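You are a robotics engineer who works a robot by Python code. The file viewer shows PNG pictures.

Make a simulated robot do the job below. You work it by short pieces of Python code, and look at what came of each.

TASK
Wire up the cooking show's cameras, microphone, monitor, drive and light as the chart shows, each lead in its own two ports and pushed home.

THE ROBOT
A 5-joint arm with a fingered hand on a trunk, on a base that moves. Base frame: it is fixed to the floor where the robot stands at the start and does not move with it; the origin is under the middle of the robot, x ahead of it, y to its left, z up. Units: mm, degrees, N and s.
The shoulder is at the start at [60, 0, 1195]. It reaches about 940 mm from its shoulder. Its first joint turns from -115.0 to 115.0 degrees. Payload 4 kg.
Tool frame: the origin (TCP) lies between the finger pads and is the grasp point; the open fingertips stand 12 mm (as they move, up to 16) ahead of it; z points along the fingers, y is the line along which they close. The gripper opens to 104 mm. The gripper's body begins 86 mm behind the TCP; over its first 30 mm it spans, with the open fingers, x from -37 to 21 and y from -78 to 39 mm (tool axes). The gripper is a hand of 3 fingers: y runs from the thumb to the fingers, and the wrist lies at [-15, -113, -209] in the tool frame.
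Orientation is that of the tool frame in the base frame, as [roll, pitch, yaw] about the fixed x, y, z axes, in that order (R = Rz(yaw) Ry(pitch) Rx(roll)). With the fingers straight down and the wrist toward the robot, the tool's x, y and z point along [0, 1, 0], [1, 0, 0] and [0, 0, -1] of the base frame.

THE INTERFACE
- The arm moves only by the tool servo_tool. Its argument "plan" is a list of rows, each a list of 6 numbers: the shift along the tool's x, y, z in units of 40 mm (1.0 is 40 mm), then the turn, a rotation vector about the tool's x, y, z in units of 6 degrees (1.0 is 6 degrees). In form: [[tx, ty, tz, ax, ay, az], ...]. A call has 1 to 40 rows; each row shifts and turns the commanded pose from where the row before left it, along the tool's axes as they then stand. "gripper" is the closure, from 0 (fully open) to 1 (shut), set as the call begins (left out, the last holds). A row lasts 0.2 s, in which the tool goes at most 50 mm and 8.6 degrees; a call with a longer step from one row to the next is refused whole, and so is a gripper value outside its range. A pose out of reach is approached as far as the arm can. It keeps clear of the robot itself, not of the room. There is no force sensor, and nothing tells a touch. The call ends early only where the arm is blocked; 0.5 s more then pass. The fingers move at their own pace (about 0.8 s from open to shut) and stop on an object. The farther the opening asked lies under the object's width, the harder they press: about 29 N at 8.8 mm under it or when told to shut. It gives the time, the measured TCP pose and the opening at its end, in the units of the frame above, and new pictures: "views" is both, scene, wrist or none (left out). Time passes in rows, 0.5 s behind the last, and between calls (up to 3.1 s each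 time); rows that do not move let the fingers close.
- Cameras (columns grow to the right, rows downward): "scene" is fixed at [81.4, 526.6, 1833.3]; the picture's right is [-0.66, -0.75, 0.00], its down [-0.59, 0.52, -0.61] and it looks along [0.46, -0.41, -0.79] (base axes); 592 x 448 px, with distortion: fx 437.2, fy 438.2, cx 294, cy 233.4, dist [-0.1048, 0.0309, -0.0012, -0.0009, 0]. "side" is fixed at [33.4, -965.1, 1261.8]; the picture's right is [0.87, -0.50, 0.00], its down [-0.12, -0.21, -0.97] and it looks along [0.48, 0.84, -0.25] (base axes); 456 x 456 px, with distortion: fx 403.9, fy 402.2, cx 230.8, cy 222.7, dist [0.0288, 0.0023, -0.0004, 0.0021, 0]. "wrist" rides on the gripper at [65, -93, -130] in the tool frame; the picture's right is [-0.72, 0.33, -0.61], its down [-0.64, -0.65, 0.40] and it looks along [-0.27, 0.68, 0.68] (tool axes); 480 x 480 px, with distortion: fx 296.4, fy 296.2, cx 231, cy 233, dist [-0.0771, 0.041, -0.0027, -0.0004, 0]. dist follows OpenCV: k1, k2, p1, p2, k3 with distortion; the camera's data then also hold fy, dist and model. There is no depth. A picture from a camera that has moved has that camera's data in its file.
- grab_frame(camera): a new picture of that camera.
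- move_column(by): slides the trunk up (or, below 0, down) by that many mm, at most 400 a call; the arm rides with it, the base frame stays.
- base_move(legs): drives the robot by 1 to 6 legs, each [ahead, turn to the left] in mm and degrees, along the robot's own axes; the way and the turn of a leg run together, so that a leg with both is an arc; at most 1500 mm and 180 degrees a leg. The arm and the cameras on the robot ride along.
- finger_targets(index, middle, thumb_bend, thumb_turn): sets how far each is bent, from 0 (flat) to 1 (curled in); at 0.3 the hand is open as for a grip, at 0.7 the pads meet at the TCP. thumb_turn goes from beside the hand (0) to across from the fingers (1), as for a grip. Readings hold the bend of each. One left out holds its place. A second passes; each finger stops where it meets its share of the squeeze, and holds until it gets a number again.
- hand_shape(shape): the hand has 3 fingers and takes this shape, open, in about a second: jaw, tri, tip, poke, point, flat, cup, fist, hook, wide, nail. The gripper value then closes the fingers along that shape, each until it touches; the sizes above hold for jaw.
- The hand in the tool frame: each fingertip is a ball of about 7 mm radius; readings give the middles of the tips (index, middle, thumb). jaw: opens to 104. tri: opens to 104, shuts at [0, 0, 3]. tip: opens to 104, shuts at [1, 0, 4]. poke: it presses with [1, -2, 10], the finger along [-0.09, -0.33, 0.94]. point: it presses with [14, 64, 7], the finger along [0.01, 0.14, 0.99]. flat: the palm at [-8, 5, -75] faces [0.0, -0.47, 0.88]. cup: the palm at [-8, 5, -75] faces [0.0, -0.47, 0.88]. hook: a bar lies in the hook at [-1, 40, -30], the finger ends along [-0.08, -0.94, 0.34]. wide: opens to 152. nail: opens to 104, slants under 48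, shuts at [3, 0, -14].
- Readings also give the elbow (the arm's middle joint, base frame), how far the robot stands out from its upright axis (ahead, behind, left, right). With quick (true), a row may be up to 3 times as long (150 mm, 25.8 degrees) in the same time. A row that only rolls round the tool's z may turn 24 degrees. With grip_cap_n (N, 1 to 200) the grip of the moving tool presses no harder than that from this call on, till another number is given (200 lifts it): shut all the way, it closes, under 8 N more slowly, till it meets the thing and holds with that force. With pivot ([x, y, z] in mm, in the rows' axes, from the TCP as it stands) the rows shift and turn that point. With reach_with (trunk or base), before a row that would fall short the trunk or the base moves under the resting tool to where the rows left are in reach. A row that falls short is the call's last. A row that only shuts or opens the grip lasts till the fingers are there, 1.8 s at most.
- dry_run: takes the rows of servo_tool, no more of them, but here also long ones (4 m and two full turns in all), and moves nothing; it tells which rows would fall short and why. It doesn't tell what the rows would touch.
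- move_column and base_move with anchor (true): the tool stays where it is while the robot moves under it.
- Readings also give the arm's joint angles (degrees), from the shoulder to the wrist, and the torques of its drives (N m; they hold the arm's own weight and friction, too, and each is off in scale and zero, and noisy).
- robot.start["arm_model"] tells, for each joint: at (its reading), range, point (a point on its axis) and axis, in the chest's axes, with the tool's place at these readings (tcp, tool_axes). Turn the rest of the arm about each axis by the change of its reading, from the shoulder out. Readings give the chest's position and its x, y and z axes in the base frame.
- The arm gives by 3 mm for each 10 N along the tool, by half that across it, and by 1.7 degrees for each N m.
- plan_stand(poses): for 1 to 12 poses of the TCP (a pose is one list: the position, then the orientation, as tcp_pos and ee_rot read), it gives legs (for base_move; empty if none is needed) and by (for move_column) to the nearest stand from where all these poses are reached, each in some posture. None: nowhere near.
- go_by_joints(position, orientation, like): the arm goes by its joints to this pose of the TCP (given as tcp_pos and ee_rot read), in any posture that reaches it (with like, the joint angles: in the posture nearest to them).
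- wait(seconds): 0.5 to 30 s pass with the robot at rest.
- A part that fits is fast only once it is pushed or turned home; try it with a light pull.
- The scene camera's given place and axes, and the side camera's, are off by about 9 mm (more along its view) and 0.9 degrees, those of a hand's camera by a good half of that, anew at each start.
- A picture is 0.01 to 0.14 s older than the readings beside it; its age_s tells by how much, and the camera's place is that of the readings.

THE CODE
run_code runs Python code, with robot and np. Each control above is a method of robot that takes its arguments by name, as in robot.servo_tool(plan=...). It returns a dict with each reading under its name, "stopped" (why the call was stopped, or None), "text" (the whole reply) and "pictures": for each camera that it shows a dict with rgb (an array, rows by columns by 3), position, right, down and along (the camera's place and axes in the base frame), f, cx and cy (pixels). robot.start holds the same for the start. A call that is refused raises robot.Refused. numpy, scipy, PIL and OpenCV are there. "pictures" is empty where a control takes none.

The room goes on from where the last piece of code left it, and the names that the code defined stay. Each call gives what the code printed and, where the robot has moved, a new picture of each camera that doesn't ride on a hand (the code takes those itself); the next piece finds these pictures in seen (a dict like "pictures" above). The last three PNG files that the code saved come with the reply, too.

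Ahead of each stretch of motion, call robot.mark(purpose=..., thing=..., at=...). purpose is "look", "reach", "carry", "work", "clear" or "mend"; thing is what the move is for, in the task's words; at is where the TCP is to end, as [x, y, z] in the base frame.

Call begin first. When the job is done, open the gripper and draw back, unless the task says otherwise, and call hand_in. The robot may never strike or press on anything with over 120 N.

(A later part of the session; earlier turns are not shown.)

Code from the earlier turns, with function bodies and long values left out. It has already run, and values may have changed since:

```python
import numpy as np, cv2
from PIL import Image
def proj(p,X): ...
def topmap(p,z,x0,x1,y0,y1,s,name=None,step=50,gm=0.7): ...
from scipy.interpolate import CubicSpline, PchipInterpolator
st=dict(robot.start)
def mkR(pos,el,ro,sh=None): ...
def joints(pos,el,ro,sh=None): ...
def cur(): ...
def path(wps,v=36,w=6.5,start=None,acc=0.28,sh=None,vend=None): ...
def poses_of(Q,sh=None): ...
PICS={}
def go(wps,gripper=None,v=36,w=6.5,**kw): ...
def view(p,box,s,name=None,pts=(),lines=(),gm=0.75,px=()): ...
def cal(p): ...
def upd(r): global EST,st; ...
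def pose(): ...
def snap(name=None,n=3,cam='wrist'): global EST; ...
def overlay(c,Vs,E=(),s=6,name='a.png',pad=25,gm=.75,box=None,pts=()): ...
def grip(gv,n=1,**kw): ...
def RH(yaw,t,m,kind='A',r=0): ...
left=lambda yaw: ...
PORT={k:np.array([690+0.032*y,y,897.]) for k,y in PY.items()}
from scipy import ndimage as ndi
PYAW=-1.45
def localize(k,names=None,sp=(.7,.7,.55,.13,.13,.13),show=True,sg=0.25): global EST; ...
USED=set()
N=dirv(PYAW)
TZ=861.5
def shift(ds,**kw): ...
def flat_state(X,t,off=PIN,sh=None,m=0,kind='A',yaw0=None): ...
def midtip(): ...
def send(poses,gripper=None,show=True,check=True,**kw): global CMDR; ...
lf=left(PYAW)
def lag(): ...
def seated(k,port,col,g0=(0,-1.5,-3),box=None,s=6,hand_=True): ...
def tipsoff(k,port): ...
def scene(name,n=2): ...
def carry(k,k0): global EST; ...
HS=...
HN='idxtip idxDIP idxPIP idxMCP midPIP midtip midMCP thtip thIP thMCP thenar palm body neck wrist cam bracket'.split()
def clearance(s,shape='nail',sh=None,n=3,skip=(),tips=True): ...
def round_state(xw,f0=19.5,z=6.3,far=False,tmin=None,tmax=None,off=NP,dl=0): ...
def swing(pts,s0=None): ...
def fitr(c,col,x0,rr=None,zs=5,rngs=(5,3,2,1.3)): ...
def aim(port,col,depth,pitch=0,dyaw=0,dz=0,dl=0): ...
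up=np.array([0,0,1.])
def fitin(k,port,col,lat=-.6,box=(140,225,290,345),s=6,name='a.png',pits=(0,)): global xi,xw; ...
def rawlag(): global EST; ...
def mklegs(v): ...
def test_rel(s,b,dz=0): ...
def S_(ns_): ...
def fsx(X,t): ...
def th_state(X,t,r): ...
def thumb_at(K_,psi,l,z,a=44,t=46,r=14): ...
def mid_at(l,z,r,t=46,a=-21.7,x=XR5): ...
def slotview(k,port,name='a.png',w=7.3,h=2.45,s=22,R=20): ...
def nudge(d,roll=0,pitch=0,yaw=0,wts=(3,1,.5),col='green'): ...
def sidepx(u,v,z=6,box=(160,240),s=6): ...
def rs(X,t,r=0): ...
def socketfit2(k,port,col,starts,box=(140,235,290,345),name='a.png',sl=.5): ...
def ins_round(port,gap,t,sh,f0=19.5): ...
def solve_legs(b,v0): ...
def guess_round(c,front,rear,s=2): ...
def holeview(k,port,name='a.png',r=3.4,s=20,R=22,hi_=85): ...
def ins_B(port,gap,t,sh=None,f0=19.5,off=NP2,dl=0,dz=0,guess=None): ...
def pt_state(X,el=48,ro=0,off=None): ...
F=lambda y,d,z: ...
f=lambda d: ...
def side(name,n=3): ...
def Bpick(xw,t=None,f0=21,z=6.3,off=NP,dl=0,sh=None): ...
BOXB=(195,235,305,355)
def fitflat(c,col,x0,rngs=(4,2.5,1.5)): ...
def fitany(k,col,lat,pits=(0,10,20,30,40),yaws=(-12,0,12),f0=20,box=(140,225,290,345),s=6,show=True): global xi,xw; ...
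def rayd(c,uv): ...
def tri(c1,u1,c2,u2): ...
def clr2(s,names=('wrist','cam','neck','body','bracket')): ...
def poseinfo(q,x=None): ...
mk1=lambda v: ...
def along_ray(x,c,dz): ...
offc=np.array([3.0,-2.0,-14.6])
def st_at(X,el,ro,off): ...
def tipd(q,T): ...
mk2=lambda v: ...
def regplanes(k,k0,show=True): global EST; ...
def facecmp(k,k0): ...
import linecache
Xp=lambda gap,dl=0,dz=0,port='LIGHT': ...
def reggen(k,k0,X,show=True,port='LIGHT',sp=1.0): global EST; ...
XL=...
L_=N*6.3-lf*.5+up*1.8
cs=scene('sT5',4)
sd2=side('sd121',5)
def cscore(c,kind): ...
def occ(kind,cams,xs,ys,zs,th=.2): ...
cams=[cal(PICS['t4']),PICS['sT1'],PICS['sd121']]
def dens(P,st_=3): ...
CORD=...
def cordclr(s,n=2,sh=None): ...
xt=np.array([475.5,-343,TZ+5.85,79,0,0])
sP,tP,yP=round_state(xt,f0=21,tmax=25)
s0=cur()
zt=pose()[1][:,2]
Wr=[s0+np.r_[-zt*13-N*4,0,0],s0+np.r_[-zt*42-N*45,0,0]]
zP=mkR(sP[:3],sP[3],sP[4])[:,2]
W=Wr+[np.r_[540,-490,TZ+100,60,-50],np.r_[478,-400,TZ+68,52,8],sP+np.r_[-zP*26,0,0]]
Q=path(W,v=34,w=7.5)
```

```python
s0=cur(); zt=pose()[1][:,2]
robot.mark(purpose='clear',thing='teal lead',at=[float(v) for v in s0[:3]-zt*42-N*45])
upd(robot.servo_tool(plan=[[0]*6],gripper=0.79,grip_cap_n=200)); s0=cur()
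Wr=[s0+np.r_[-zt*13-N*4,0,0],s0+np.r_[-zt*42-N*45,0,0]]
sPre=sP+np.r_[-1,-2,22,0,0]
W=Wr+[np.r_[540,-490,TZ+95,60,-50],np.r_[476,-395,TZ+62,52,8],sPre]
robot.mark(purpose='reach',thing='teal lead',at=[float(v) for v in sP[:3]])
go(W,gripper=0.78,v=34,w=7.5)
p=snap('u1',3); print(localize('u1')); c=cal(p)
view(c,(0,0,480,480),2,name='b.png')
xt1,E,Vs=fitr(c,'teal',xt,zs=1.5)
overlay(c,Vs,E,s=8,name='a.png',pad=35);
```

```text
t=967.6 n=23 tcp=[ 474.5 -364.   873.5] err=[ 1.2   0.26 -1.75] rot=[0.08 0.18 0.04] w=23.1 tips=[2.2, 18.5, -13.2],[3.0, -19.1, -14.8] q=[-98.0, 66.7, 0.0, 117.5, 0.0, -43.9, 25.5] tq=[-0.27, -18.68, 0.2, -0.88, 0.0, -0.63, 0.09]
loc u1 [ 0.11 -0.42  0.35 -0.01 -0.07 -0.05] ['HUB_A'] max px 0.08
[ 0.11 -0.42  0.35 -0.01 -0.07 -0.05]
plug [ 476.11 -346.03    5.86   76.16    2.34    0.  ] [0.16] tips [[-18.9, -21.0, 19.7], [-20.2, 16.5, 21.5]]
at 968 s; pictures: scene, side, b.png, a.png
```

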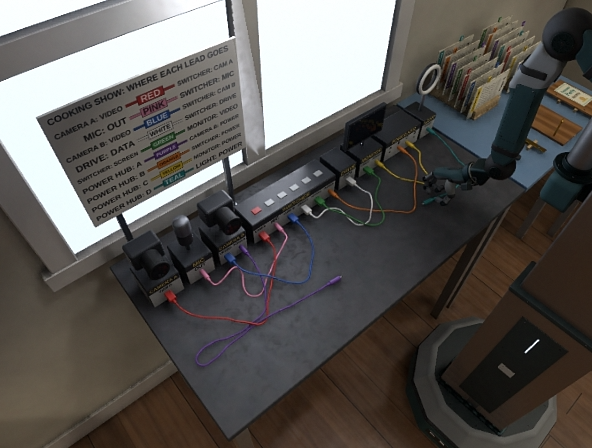

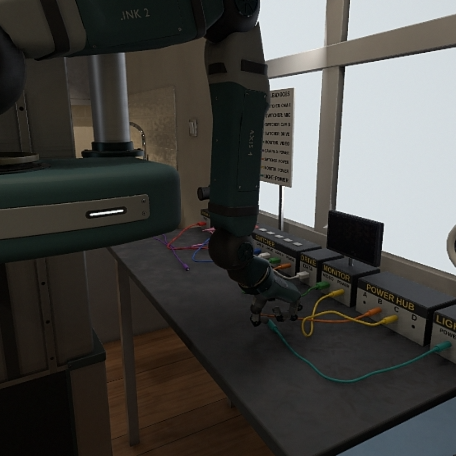

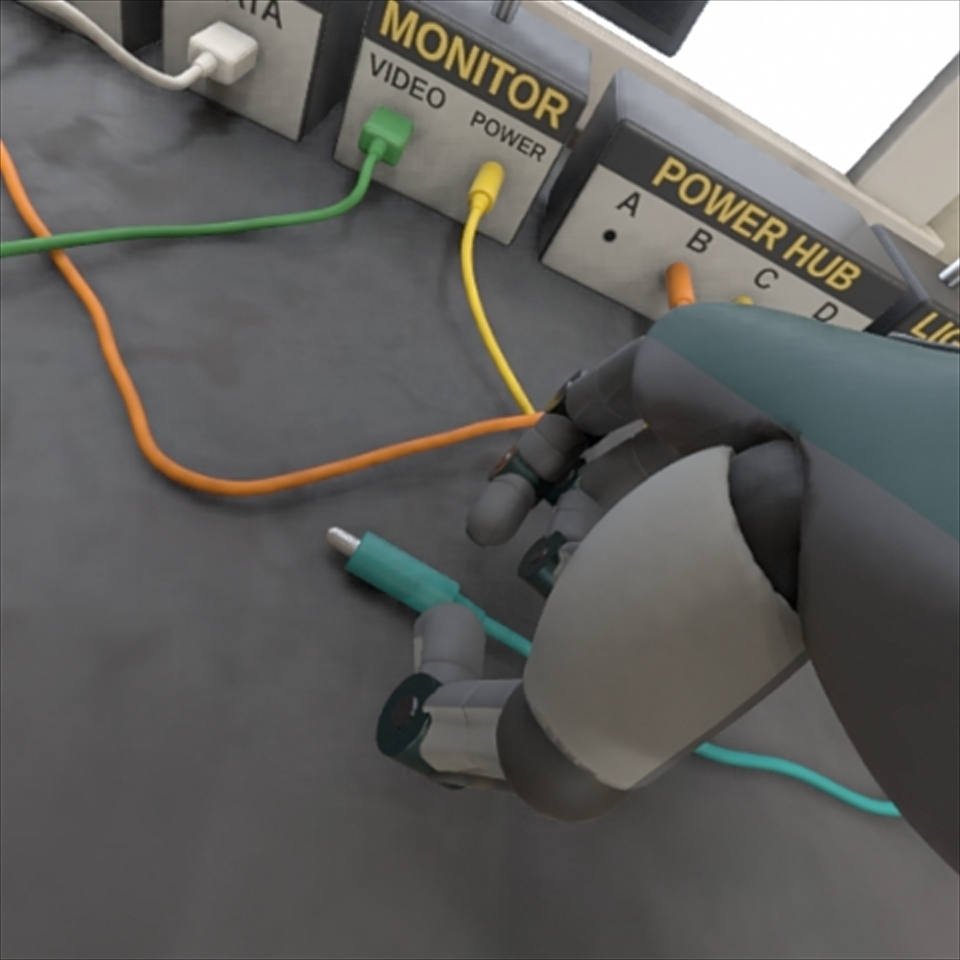

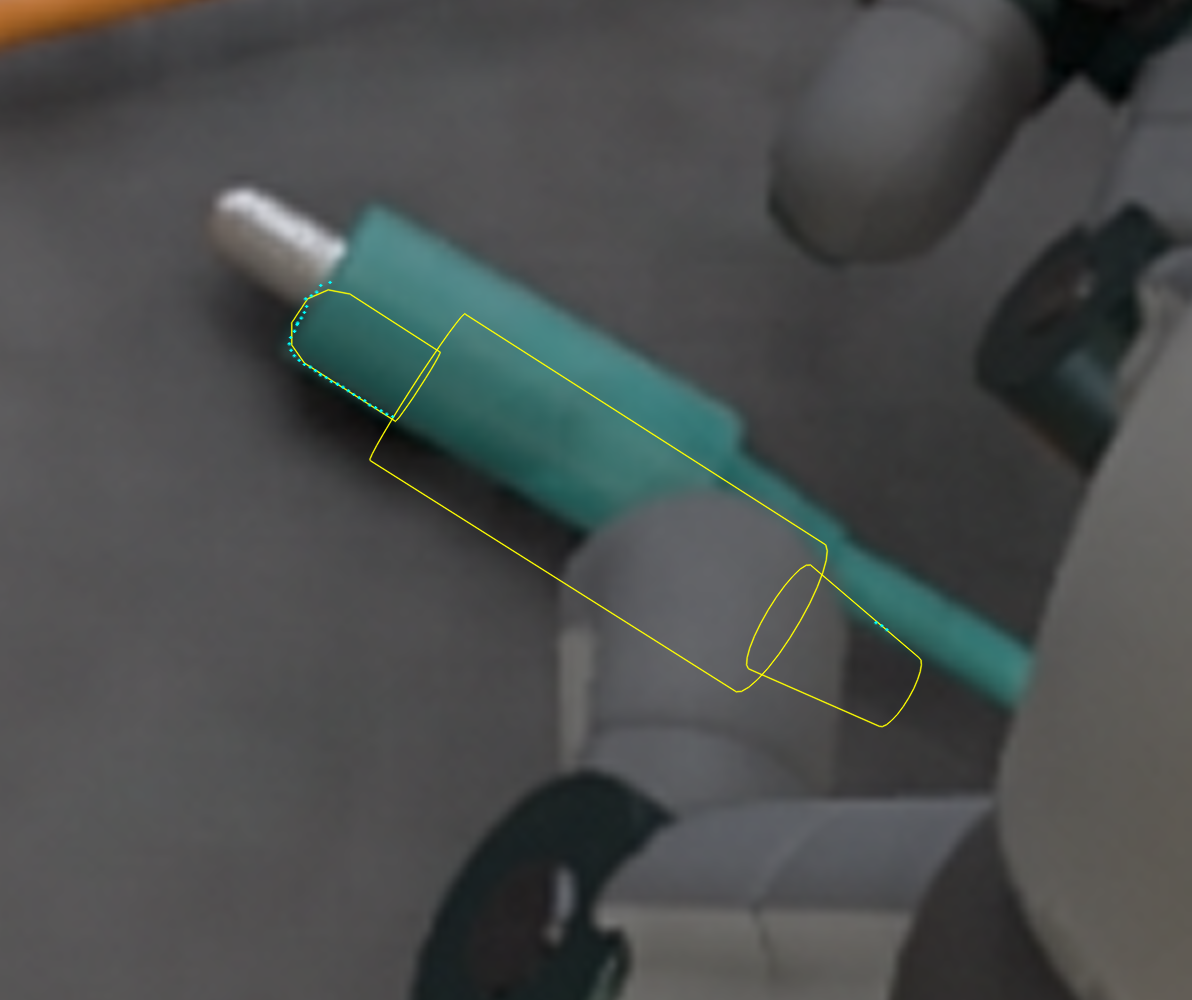

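```python
x0=guess_round(c,(357,551),(440,600)); print(x0-[0,0,TZ,0,0,0])
xt1,E,Vs=fitr(c,'teal',x0,zs=1.5)
overlay(c,Vs,E,s=8,name='a.png',pad=35)
sP,tP,yP=round_state(xt1,f0=21.5,tmax=25); print(sP,tP,yP,joints(sP[:3],sP[3],sP[4]),cordclr(sP,4))
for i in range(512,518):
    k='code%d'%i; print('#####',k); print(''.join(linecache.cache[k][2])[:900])
```

```text
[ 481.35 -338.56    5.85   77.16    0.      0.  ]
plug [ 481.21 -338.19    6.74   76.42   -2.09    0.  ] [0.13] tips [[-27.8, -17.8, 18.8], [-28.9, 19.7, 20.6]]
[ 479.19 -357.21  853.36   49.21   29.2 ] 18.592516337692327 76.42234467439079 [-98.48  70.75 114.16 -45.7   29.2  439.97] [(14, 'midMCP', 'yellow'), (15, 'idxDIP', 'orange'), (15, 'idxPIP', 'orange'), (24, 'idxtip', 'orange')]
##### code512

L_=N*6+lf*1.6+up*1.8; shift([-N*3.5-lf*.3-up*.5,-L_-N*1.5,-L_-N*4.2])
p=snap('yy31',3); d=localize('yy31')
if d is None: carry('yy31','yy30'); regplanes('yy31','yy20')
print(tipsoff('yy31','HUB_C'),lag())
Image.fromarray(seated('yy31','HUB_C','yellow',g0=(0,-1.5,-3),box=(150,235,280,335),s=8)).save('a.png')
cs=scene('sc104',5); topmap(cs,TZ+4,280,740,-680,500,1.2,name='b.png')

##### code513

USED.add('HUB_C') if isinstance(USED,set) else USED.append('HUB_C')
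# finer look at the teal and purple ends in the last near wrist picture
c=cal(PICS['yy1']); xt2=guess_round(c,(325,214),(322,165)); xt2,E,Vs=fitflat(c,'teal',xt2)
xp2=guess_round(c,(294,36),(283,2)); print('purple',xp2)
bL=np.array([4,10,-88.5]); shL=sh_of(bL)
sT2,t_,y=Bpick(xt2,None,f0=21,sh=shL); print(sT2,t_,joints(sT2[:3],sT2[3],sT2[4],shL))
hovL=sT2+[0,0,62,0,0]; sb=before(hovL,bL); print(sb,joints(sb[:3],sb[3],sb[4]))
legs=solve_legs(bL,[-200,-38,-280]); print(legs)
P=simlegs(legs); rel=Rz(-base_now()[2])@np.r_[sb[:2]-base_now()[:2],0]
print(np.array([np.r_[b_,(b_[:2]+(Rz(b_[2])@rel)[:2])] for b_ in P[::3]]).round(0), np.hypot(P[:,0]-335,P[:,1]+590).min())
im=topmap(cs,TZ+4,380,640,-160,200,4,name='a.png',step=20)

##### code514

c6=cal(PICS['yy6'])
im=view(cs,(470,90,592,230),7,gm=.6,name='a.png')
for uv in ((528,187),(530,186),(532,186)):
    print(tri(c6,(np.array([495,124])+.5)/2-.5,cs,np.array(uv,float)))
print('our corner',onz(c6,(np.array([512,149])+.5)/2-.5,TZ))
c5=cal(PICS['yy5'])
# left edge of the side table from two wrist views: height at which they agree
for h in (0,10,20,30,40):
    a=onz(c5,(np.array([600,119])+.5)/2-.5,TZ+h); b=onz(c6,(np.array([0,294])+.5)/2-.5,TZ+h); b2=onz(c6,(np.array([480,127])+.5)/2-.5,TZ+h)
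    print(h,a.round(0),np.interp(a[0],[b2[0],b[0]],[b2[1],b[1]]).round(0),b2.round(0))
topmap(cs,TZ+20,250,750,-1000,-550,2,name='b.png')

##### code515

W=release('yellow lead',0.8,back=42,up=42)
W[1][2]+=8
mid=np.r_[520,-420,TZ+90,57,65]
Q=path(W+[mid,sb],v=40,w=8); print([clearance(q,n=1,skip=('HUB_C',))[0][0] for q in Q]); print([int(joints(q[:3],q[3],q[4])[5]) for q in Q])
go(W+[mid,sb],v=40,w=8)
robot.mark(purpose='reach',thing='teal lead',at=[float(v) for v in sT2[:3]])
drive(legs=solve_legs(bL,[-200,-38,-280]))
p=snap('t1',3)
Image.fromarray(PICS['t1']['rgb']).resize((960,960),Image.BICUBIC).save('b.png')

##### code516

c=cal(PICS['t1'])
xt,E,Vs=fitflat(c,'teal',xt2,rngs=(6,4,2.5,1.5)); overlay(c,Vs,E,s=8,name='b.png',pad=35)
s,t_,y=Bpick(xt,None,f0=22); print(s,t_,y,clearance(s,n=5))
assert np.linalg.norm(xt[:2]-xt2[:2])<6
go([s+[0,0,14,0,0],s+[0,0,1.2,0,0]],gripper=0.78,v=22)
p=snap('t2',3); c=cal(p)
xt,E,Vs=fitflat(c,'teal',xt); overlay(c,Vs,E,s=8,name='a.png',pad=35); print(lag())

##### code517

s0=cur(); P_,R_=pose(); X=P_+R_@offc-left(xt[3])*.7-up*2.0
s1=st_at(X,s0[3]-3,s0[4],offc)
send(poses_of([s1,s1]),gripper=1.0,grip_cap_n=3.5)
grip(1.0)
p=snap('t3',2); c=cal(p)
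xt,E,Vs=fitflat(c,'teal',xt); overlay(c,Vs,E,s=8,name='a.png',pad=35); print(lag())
at 968 s; pictures: a.png
```

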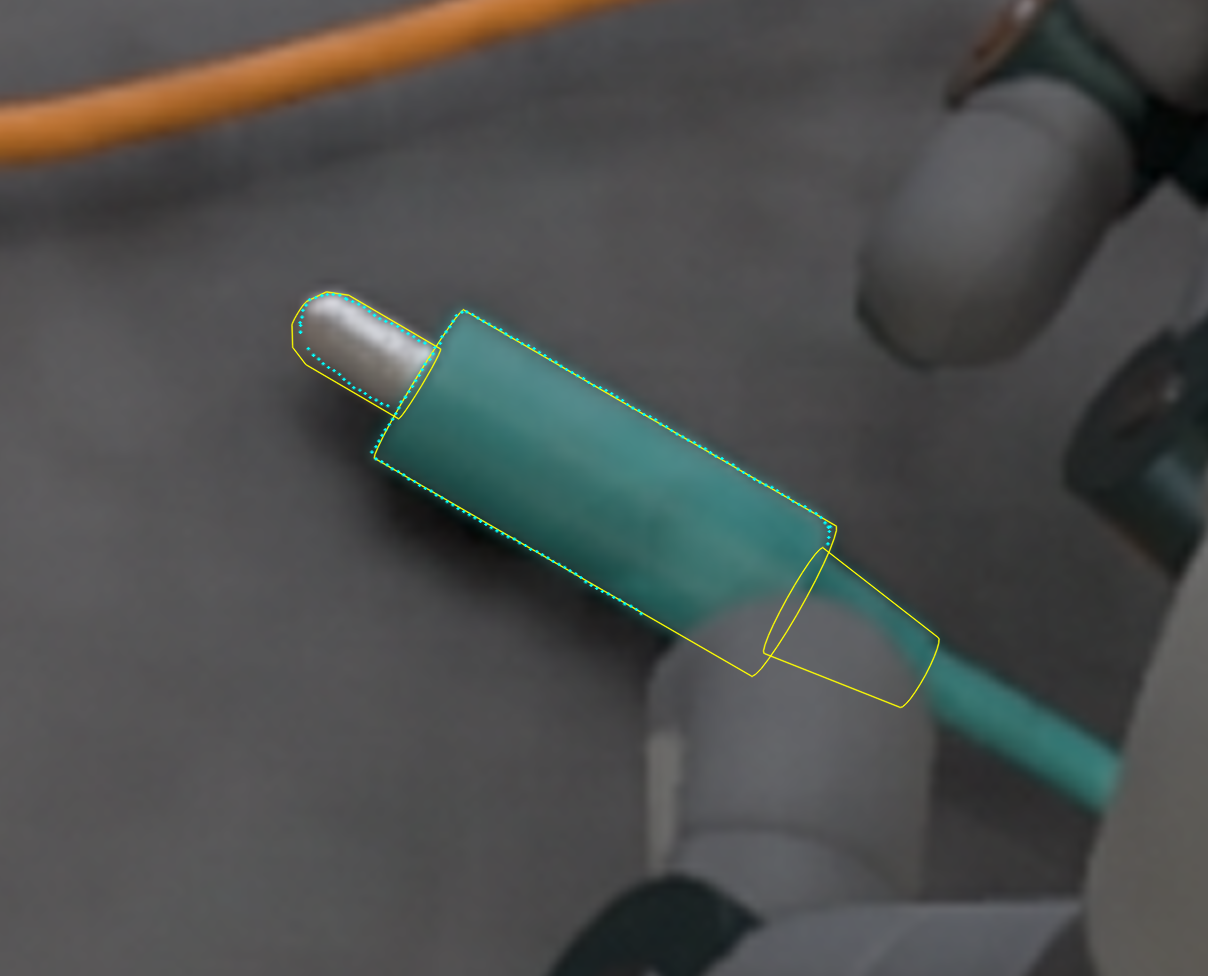

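```python
xt1,E,Vs=fitflat(c,'teal',xt1)
sP,tP,yP=round_state(xt1,f0=22,tmax=25); print(sP,tP,yP,offc)
X=sP[:3]+mkR(sP[:3],sP[3],sP[4])@offc
s=st_at(X+up*.8,sP[3]-2.2,sP[4]+1,offc)
go([s+[0,-.5,9,0,0],s],gripper=0.78,v=16)
p=snap('u2',3); print(localize('u2')); c=cal(p)
xt1,E,Vs=fitflat(c,'teal',xt1); overlay(c,Vs,E,s=8,name='a.png',pad=35); print(lag())
```

```text
plug [ 481.59 -338.15    6.14   77.17   -1.07    0.  ] [0.16] tips [[-28.1, -17.1, 19.4], [-28.8, 20.5, 21.2]]
[ 479.66 -357.86  853.32   49.49   28.17] 17.864446853014716 77.16994378162309 [  3.   -2.  -14.6]
t=968.9 n=5 tcp=[ 478.6 -357.   854.8] err=[-1.61  0.63  0.56] rot=[0.03 0.17 0.07] w=23.1 tips=[2.2, 18.5, -13.2],[3.0, -19.1, -14.8] q=[-98.5, 71.4, 0.0, 114.6, 0.0, -48.5, 29.2] tq=[-0.29, -18.51, 0.21, -1.24, -0.05, -0.84, 0.09]
loc u2 [ 0.32  0.1  -0.23  0.03  0.05  0.07] ['HUB_A', 'HUB_D'] max px 0.13
[ 0.32  0.1  -0.23  0.03  0.05  0.07]
plug [ 481.31 -338.19    6.16   77.23   -0.98    0.  ] [0.23] tips [[-21.8, -20.4, 1.2], [-21.1, 17.3, 2.0]]
[ 0.49 -0.09 -0.84]
at 969 s; pictures: scene, side, a.png
```

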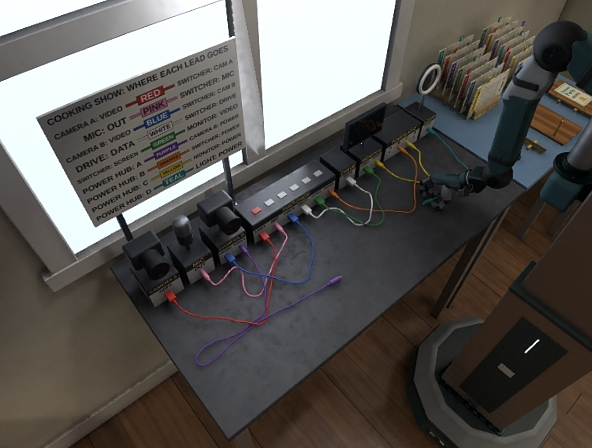

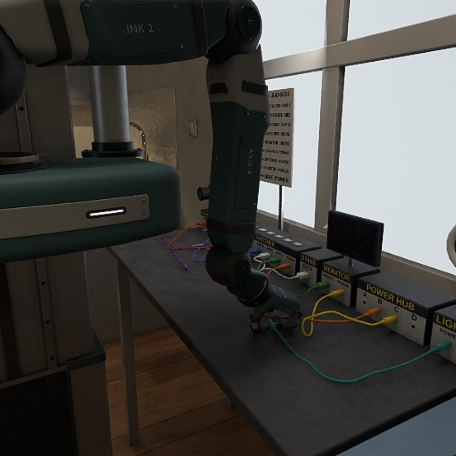

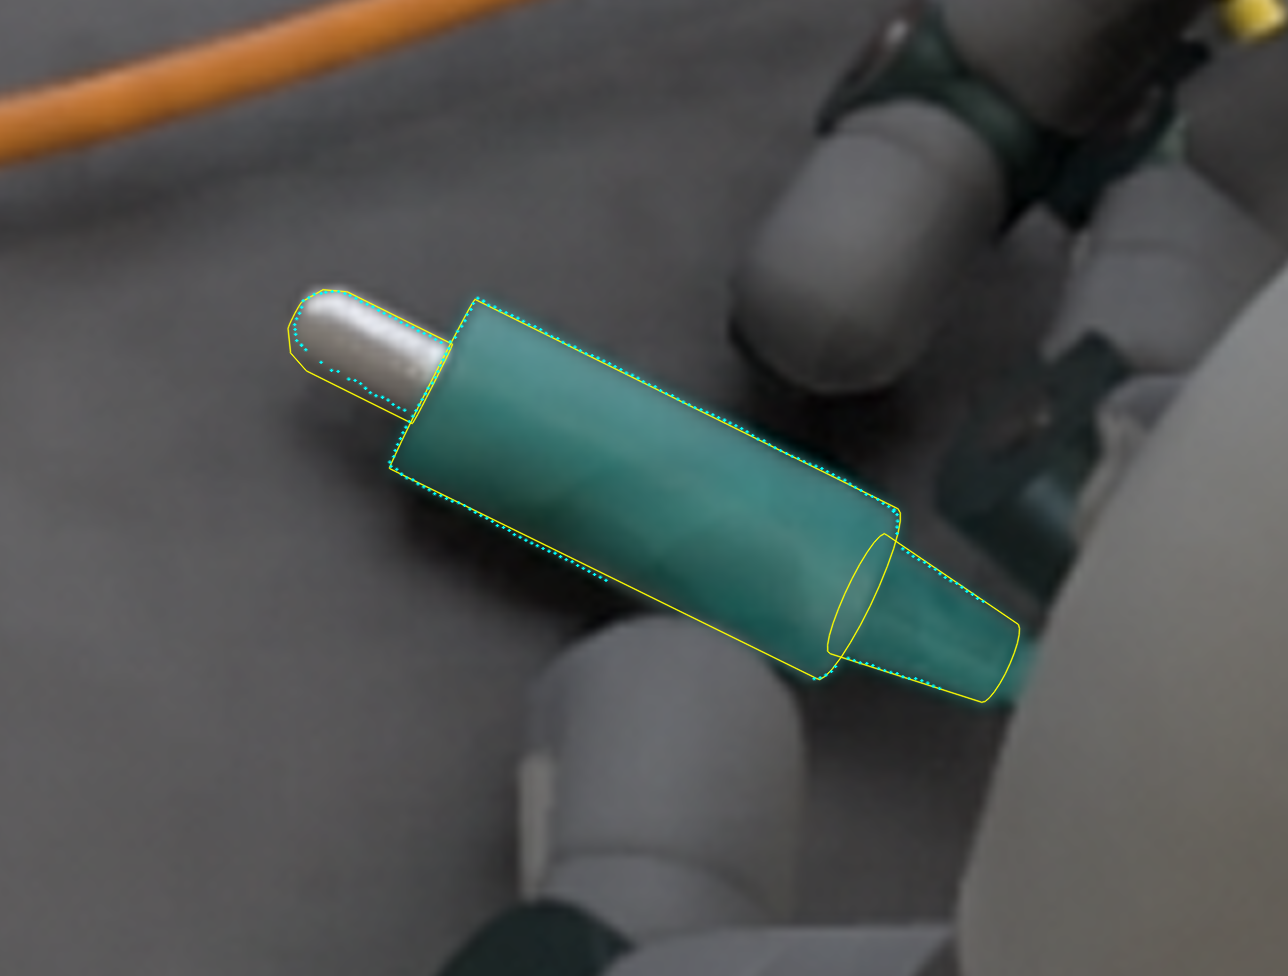

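```python
d=-left(xt1[3])*.6-up*1.3
shift([d,d],gripper=1.0,grip_cap_n=3.5)
grip(1.0)
p=snap('u3',2); print(localize('u3')); c=cal(p)
xt1,E,Vs=fitflat(c,'teal',xt1); overlay(c,Vs,E,s=8,name='a.png',pad=35); print(lag())
m=midtip(); P_,R_=pose(); X0=P_+R_@m; print(X0-[0,0,TZ])
Wc=[]
for u,t in ((.5,26),(1,33)):
    s,y=flat_state(X0+u*np.array([-9,-6,.1]),t,off=m); Wc.append(s); print(y,cordclr(s))
G=RH(0,32,0).T; xi=np.r_[m@G+[21,.6,0],0,0,0]
Xp=lambda gap,dl=0,dz=0,port='HUB_D': PORT[port]-N*(gap+21)+lf*dl+up*dz
Ws=swing([(np.r_[452,-378,TZ+20],63),(np.r_[446,-425,TZ+36],50),(np.r_[478,-485,TZ+38],25),(np.r_[545,-517,TZ+35],6),(Xp(50,1,1),0),(Xp(26),PYAW)],s0=Wc[-1])
Q=path(Wc+Ws,v=22,w=6)
for q in Q[::2]: print(q.round(1),clearance(q,n=1),cordclr(q),poseinfo(q),int(joints(q[:3],q[3],q[4])[5]))
print(len(Q))
q=swing([(Xp(-1),PYAW)],s0=Ws[-1])[0]; print(q,clearance(q,n=5),clr2(q),poseinfo(q),joints(q[:3],q[3],q[4]).round(0),cordclr(q,3))
```

```text
t=969.8 n=2 tcp=[ 480.  -358.8  855.2] err=[ 0.17 -1.19  1.34] rot=[-0.06 -0.03 -0.  ] w=8.4 tips=[2.7, 10.4, -12.9],[3.4, -14.5, -15.3] q=[-98.4, 71.4, 0.0, 114.4, 0.0, -48.4, 29.1] tq=[-0.51, -18.44, 0.14, -0.65, -0.02, -0.58, 0.08]
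t=970.5 tcp=[479.7, -358.8, 855.2] w=7.4 tips=[[3.0, 8.6, -14.8], [-7.8, -2.8, -52.0], [3.2, -13.4, -15.5]] bend=[0.75, 0.96, 0.5, 1.0] tq=[-0.06, -18.87, 0.23, -0.97, -0.02, -0.77, 0.07]
loc u3 [ 0.64  0.05  0.17  0.05 -0.02  0.06] ['HUB_A', 'HUB_D'] max px 0.19
[ 0.64  0.05  0.17  0.05 -0.02  0.06]
plug [ 480.88 -338.38    5.99   78.71   -0.97    0.  ] [0.19] tips [[-22.0, -11.3, 2.5], [-21.2, 10.7, 2.6]]
[ 0.23  0.09 -1.81]
[ 476.93 -359.59    8.57]
68.46483373482286 [(13, 'idxPIP', 'yellow'), (14, 'midMCP', 'yellow')]
62.36988015211398 [(5, 'idxPIP', 'yellow'), (19, 'midPIP', 'yellow')]
[ 479.7 -358.4  854.8   47.5   30. ] [(-1, 'thtip', 'table')] [(15, 'midMCP', 'yellow'), (16, 'idxDIP', 'orange')] (array([ 476.5, -359.9,    8.6]), np.float64(75.0), np.float64(-12.0), np.float64(1.0)) 437
[ 477.  -359.5  855.    46.4   36.7] [(-1, 'thtip', 'table')] [(14, 'midMCP', 'yellow'), (16, 'idxPIP', 'yellow')] (array([ 473.5, -361.8,    8.6]), np.float64(70.0), np.float64(-8.0), np.float64(0.0)) 433
[ 473.2 -361.4  855.7   42.3   47.1] [(-1, 'thtip', 'table')] [(5, 'idxPIP', 'yellow'), (19, 'midPIP', 'yellow')] (array([ 468.5, -365.3,    8.6]), np.float64(62.0), np.float64(1.0), np.float64(-0.0)) 428
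[ 452.8 -390.2  874.6   42.8   46.3] [(18, 'thtip', 'table')] [(19, 'idxPIP', 'yellow'), (22, 'idxDIP', 'yellow')] (array([ 448.1, -393.7,   27.6]), np.float64(60.0), np.float64(0.0), np.float64(-0.0)) 396
[ 449.6 -418.2  882.5   49.1   53.2] [(25, 'idxtip', 'table')] [(34, 'idxDIP', 'yellow'), (39, 'idxtip', 'yellow')] (array([ 446. , -422.1,   35.7]), np.float64(51.0), np.float64(-0.0), np.float64(-8.0)) 388
[ 455.2 -443.7  884.3   54.    60.9] [(23, 'midPIP', 'table')] [(49, 'idxtip', 'yellow'), (52, 'idxDIP', 'yellow')] (array([ 452. , -448.4,   37.4]), np.float64(41.0), np.float64(0.0), np.float64(-15.0)) 393
[ 469.3 -466.1  885.2   58.2   69.5] [(20, 'midPIP', 'table')] [(40, 'midPIP', 'teal'), (43, 'idxPIP', 'teal')] (array([ 466.2, -471.5,   38. ]), np.float64(32.0), np.float64(0.0), np.float64(-21.0)) 407
[ 489.8 -486.   885.2   61.2   79. ] [(17, 'midPIP', 'table')] [(31, 'midPIP', 'teal'), (32, 'idxPIP', 'teal')] (array([ 486.4, -492.1,   37.7]), np.float64(21.0), np.float64(0.0), np.float64(-27.0)) 426
[ 524.3 -503.2  884.1   63.3   89.3] [(13, 'midPIP', 'table')] [(16, 'idxPIP', 'teal'), (29, 'midPIP', 'teal')] (array([ 520.1, -509.8,   36.1]), np.float64(11.0), np.float64(0.0), np.float64(-32.0)) 458
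[ 566.2 -512.7  882.7   64.3   96.9] [(10, 'midPIP', 'table')] [(7, 'idxPIP', 'teal'), (26, 'midMCP', 'teal')] (array([ 561.3, -519.6,   34.3]), np.float64(4.0), np.float64(0.0), np.float64(-36.0)) 495
[ 608.3 -516.8  881.2   64.7  101.3] [(8, 'midPIP', 'table')] [(9, 'idxPIP', 'teal'), (17, 'midMCP', 'teal')] (array([ 603. , -523.8,   32.7]), np.float64(0.0), np.float64(0.0), np.float64(-38.0)) 532
[ 633.8 -518.6  880.3   64.8  103.3] [(6, 'midPIP', 'table')] [(11, 'idxPIP', 'teal'), (12, 'midMCP', 'teal')] (array([ 628.3, -525.7,   31.6]), np.float64(-1.0), np.float64(-0.0), np.float64(-39.0)) 555
24
[ 664.84 -519.48  880.16   64.81  103.9 ] [(5, 'idxMCP', 'LIGHT'), (6, 'midPIP', 'table'), (8, 'idxDIP', 'table'), (8, 'idxPIP', 'LIGHT'), (10, 'idxtip', 'boxes')] [('body', 56.0, 'boxes'), ('neck', 101.0, 'boxes'), ('wrist', 121.0, 'ring'), ('cam', 40.0, 'ring'), ('bracket', 84.0, 'ring')] (array([ 659.3, -526.5,   31.5]), np.float64(-1.0), np.float64(0.0), np.float64(-39.0)) [-82.  74.  79.   2. 104. 584.] [(10, 'idxMCP', 'teal'), (10, 'midMCP', 'teal'), (14, 'idxPIP', 'teal')]
at 970 s; pictures: scene, side, a.png
```

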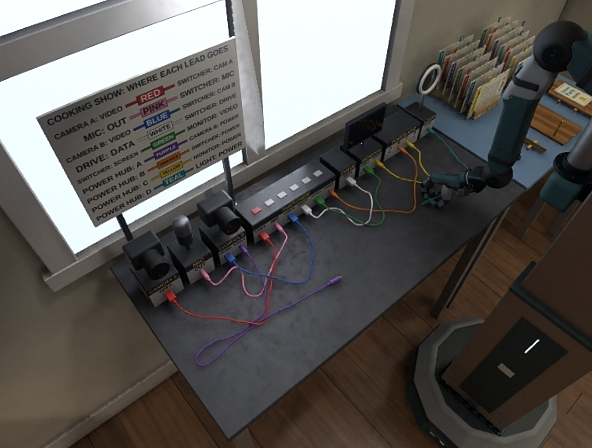

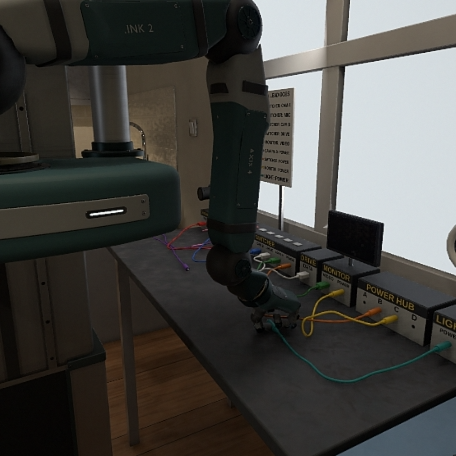

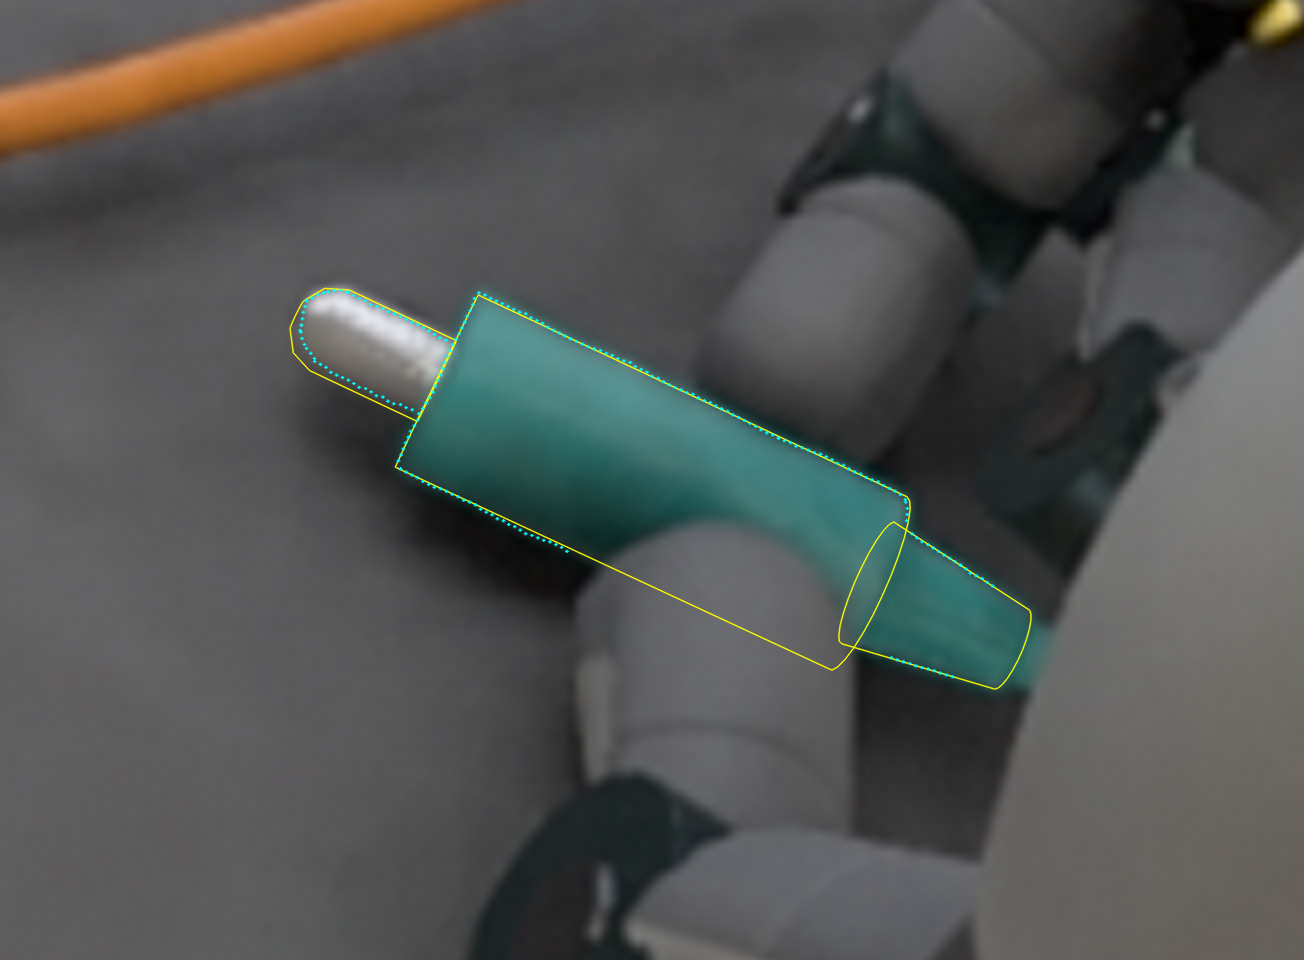

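```python
Wc=[]
for u,t in ((.5,26),(1,34)):
    s,y=flat_state(X0+u*np.array([-16,-3,-.3]),t,off=m); Wc.append(s); print(y,cordclr(s))
Wc.append(Wc[-1]+[-1,-1.5,1.5,0,0])
G=RH(0,32,0).T; xi=np.r_[m@G+[21.5,.6,0],0,0,0]
Ws=swing([(np.r_[450,-380,TZ+22],62),(np.r_[447,-425,TZ+35],50),(np.r_[480,-483,TZ+37],25),(np.r_[545,-514,TZ+35],6),(Xp(62,3,1),0)],s0=Wc[-1])
Q=path(Wc+Ws,v=22,w=6)
robot.mark(purpose='carry',thing='teal lead',at=[float(v) for v in PORT['HUB_D']-N*40])
send(poses_of(Q))
p=snap('u4',3); print(localize('u4'))
Image.fromarray(PICS['u4']['rgb']).resize((960,960),Image.BICUBIC).save('b.png')
fitany('u4','teal',-.5,pits=(0,8,16),yaws=(-6,0,6),f0=21.5,box=(150,235,280,335),s=8); print(poseinfo(cur()))
```

```text
68.71270839174339 [(15, 'idxPIP', 'yellow'), (17, 'midMCP', 'yellow')]
62.135604840934946 [(10, 'idxPIP', 'yellow'), (25, 'midPIP', 'yellow')]
t=975.2 n=22 tcp=[ 602.3 -515.   880.8] err=[ 0.54 -0.05 -0.25] rot=[-0.09  0.07  0.14] w=5.4 tips=[3.1, 8.9, -13.1],[1.8, -13.1, -14.2] q=[-81.2, 69.2, 0.0, 94.0, 0.0, -8.4, 101.7] tq=[0.15, -20.81, 0.16, -3.37, -0.03, -0.57, 0.02]
loc u4 [-0.06  0.68 -0.01 -0.    0.    0.03] ['HUB_D'] max px 0.04
[-0.06  0.68 -0.01 -0.    0.    0.03]
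1200 [16.8  3.9 11.6  3.6  2.9 -0. ] [0.07] [-21.8 -11.5   2.3 -22.1  10.5   2.5]
1200 [16.8  3.9 11.6  3.6  2.9 -0. ] [0.07] [-21.8 -11.5   2.3 -22.1  10.5   2.5]
1200 [16.8  3.9 11.6  3.6  2.9 -0. ] [0.07] [-21.8 -11.5   2.3 -22.1  10.5   2.5]
world [ 619.45 -518.4   891.93    1.23    4.31   37.86]
(array([ 597.3, -521.5,   31.8]), np.float64(1.0), np.float64(4.0), np.float64(-38.0))
at 975 s; pictures: scene, side, b.png, a.png
```

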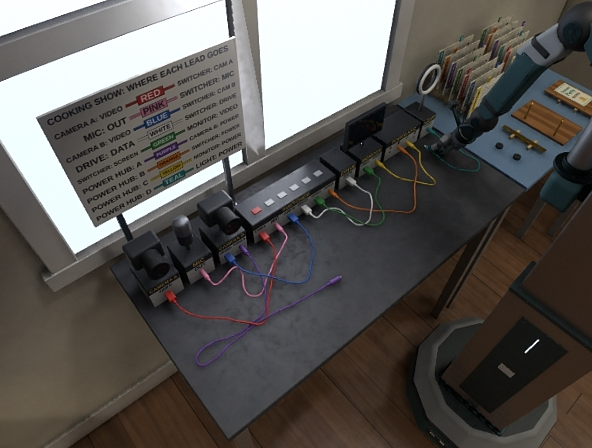

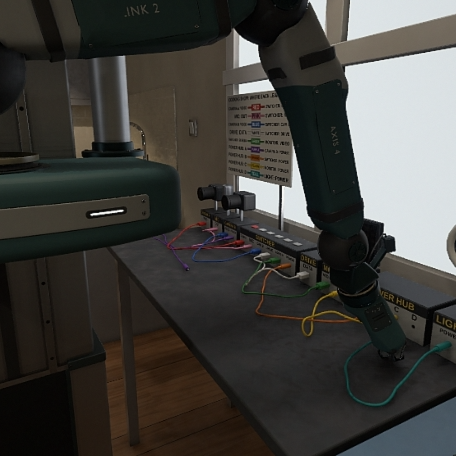

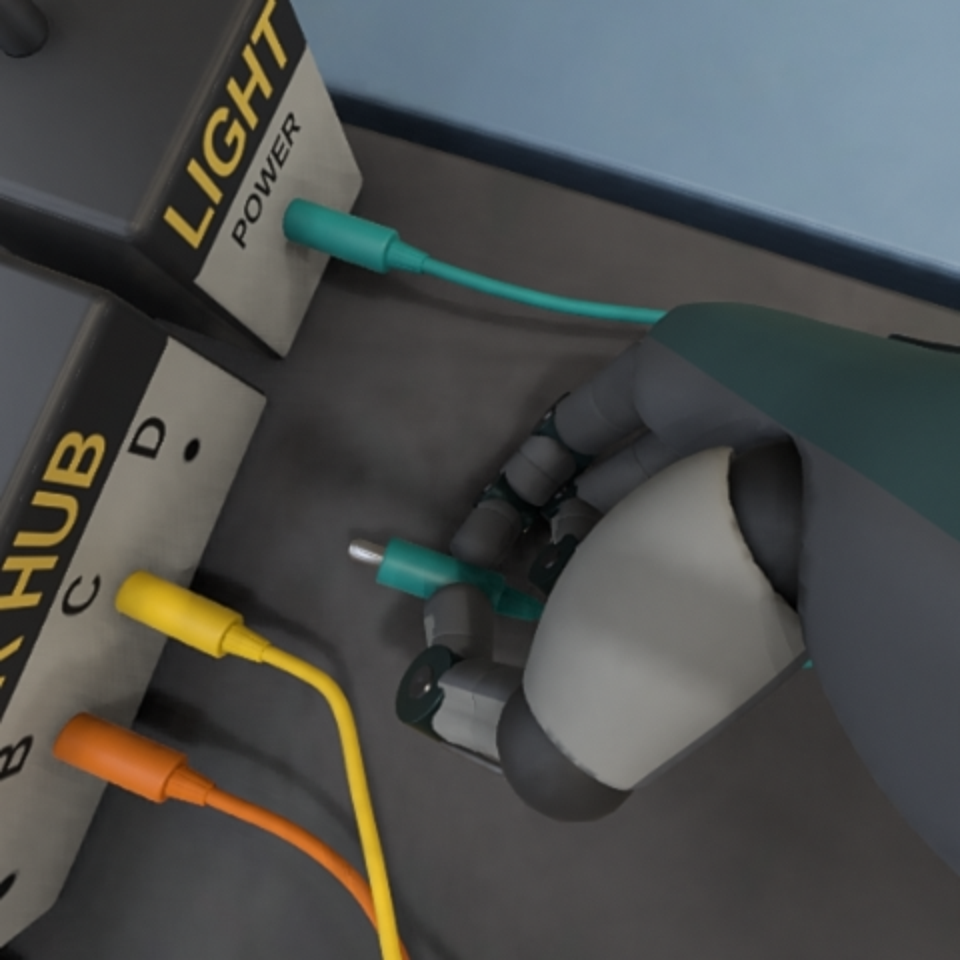

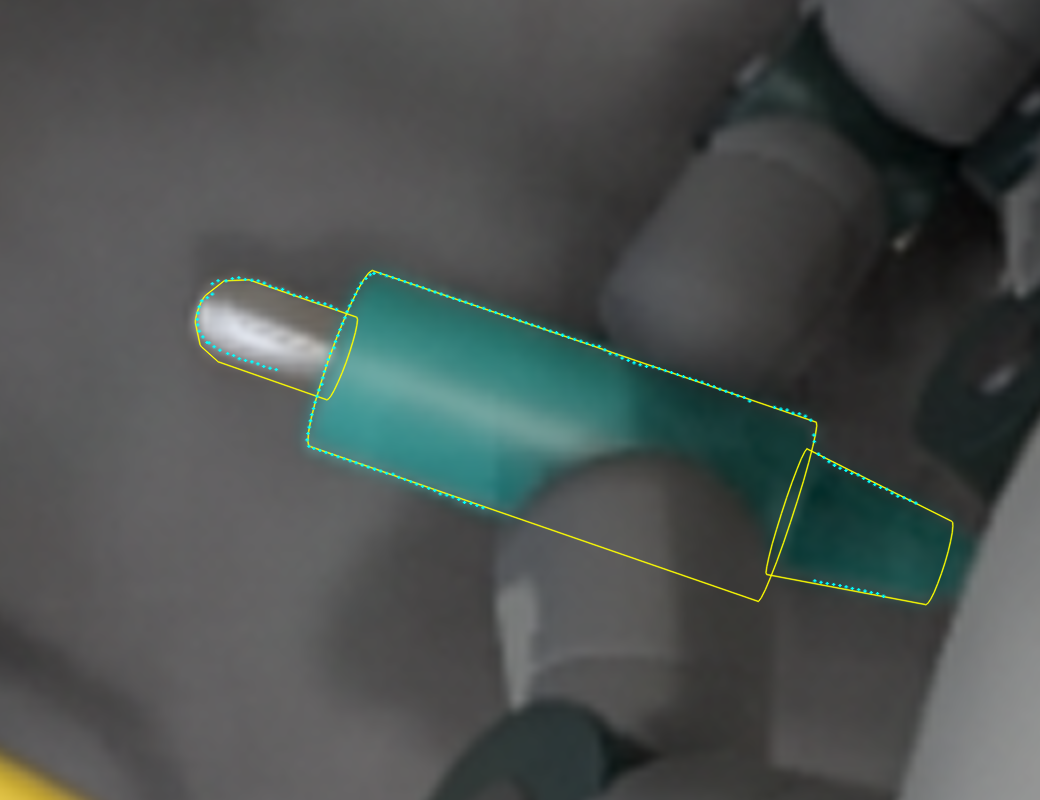

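```python
m=midtip()
s1=aim('HUB_D','teal',-22,pitch=1,dl=1); s=aim('HUB_D','teal',-2.2,pitch=1); print(s-cur(),clearance(s,n=3),clearance(s+np.r_[N*12,0,0],n=3))
robot.mark(purpose='work',thing='teal lead',at=[float(v) for v in s[:3]+N*11])
go([s1,s],v=14,w=3)
p=snap('u5',4); d=localize('u5')
if d is None: carry('u5','u4')
BOXA=(150,235,280,335)
_=fitin('u5','HUB_D','teal',lat=-.5,box=BOXA,s=8)
holeview('u5','HUB_D',name='b.png',R=18,s=22,hi_=98)
Image.fromarray(PICS['u5']['rgb']).resize((960,960),Image.BICUBIC).save('c.png')
```

```text
[47.68 -7.27  1.98  3.5   2.89] [(5, 'idxPIP', 'LIGHT'), (9, 'midPIP', 'table'), (10, 'idxDIP', 'table')] [(5, 'idxPIP', 'LIGHT'), (8, 'idxMCP', 'LIGHT'), (9, 'midPIP', 'table')]
t=976.9 n=7 tcp=[ 648.8 -522.   880.7] err=[-1.5  -0.25 -1.69] rot=[-0.02 -0.04 -0.21] w=5.2 tips=[4.4, 9.0, -13.6],[3.1, -12.9, -15.6] q=[-81.2, 73.0, 0.0, 80.5, 0.0, 4.8, 104.7] tq=[0.13, -22.21, 0.13, -4.76, -0.01, -0.49, 0.01]
loc u5 [ 1.11  0.41  0.16 -0.    0.    0.01] ['HUB_D'] max px 0.07
xi [16.6   5.4  16.04  7.47 13.53 -0.  ] [0.14] tips [-21.68 -11.67   2.98 -20.76  10.33   3.79] 
  world [ 666.88 -528.59  895.98   -5.52   11.66   40.5 ] front [-12.33  -1.85   3.02] tip [-3.05 -2.52  4.94] lag [-0.38 -0.04 -0.15] ['HUB_D']
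at 977 s; pictures: scene, side, a.png, b.png, c.png
```

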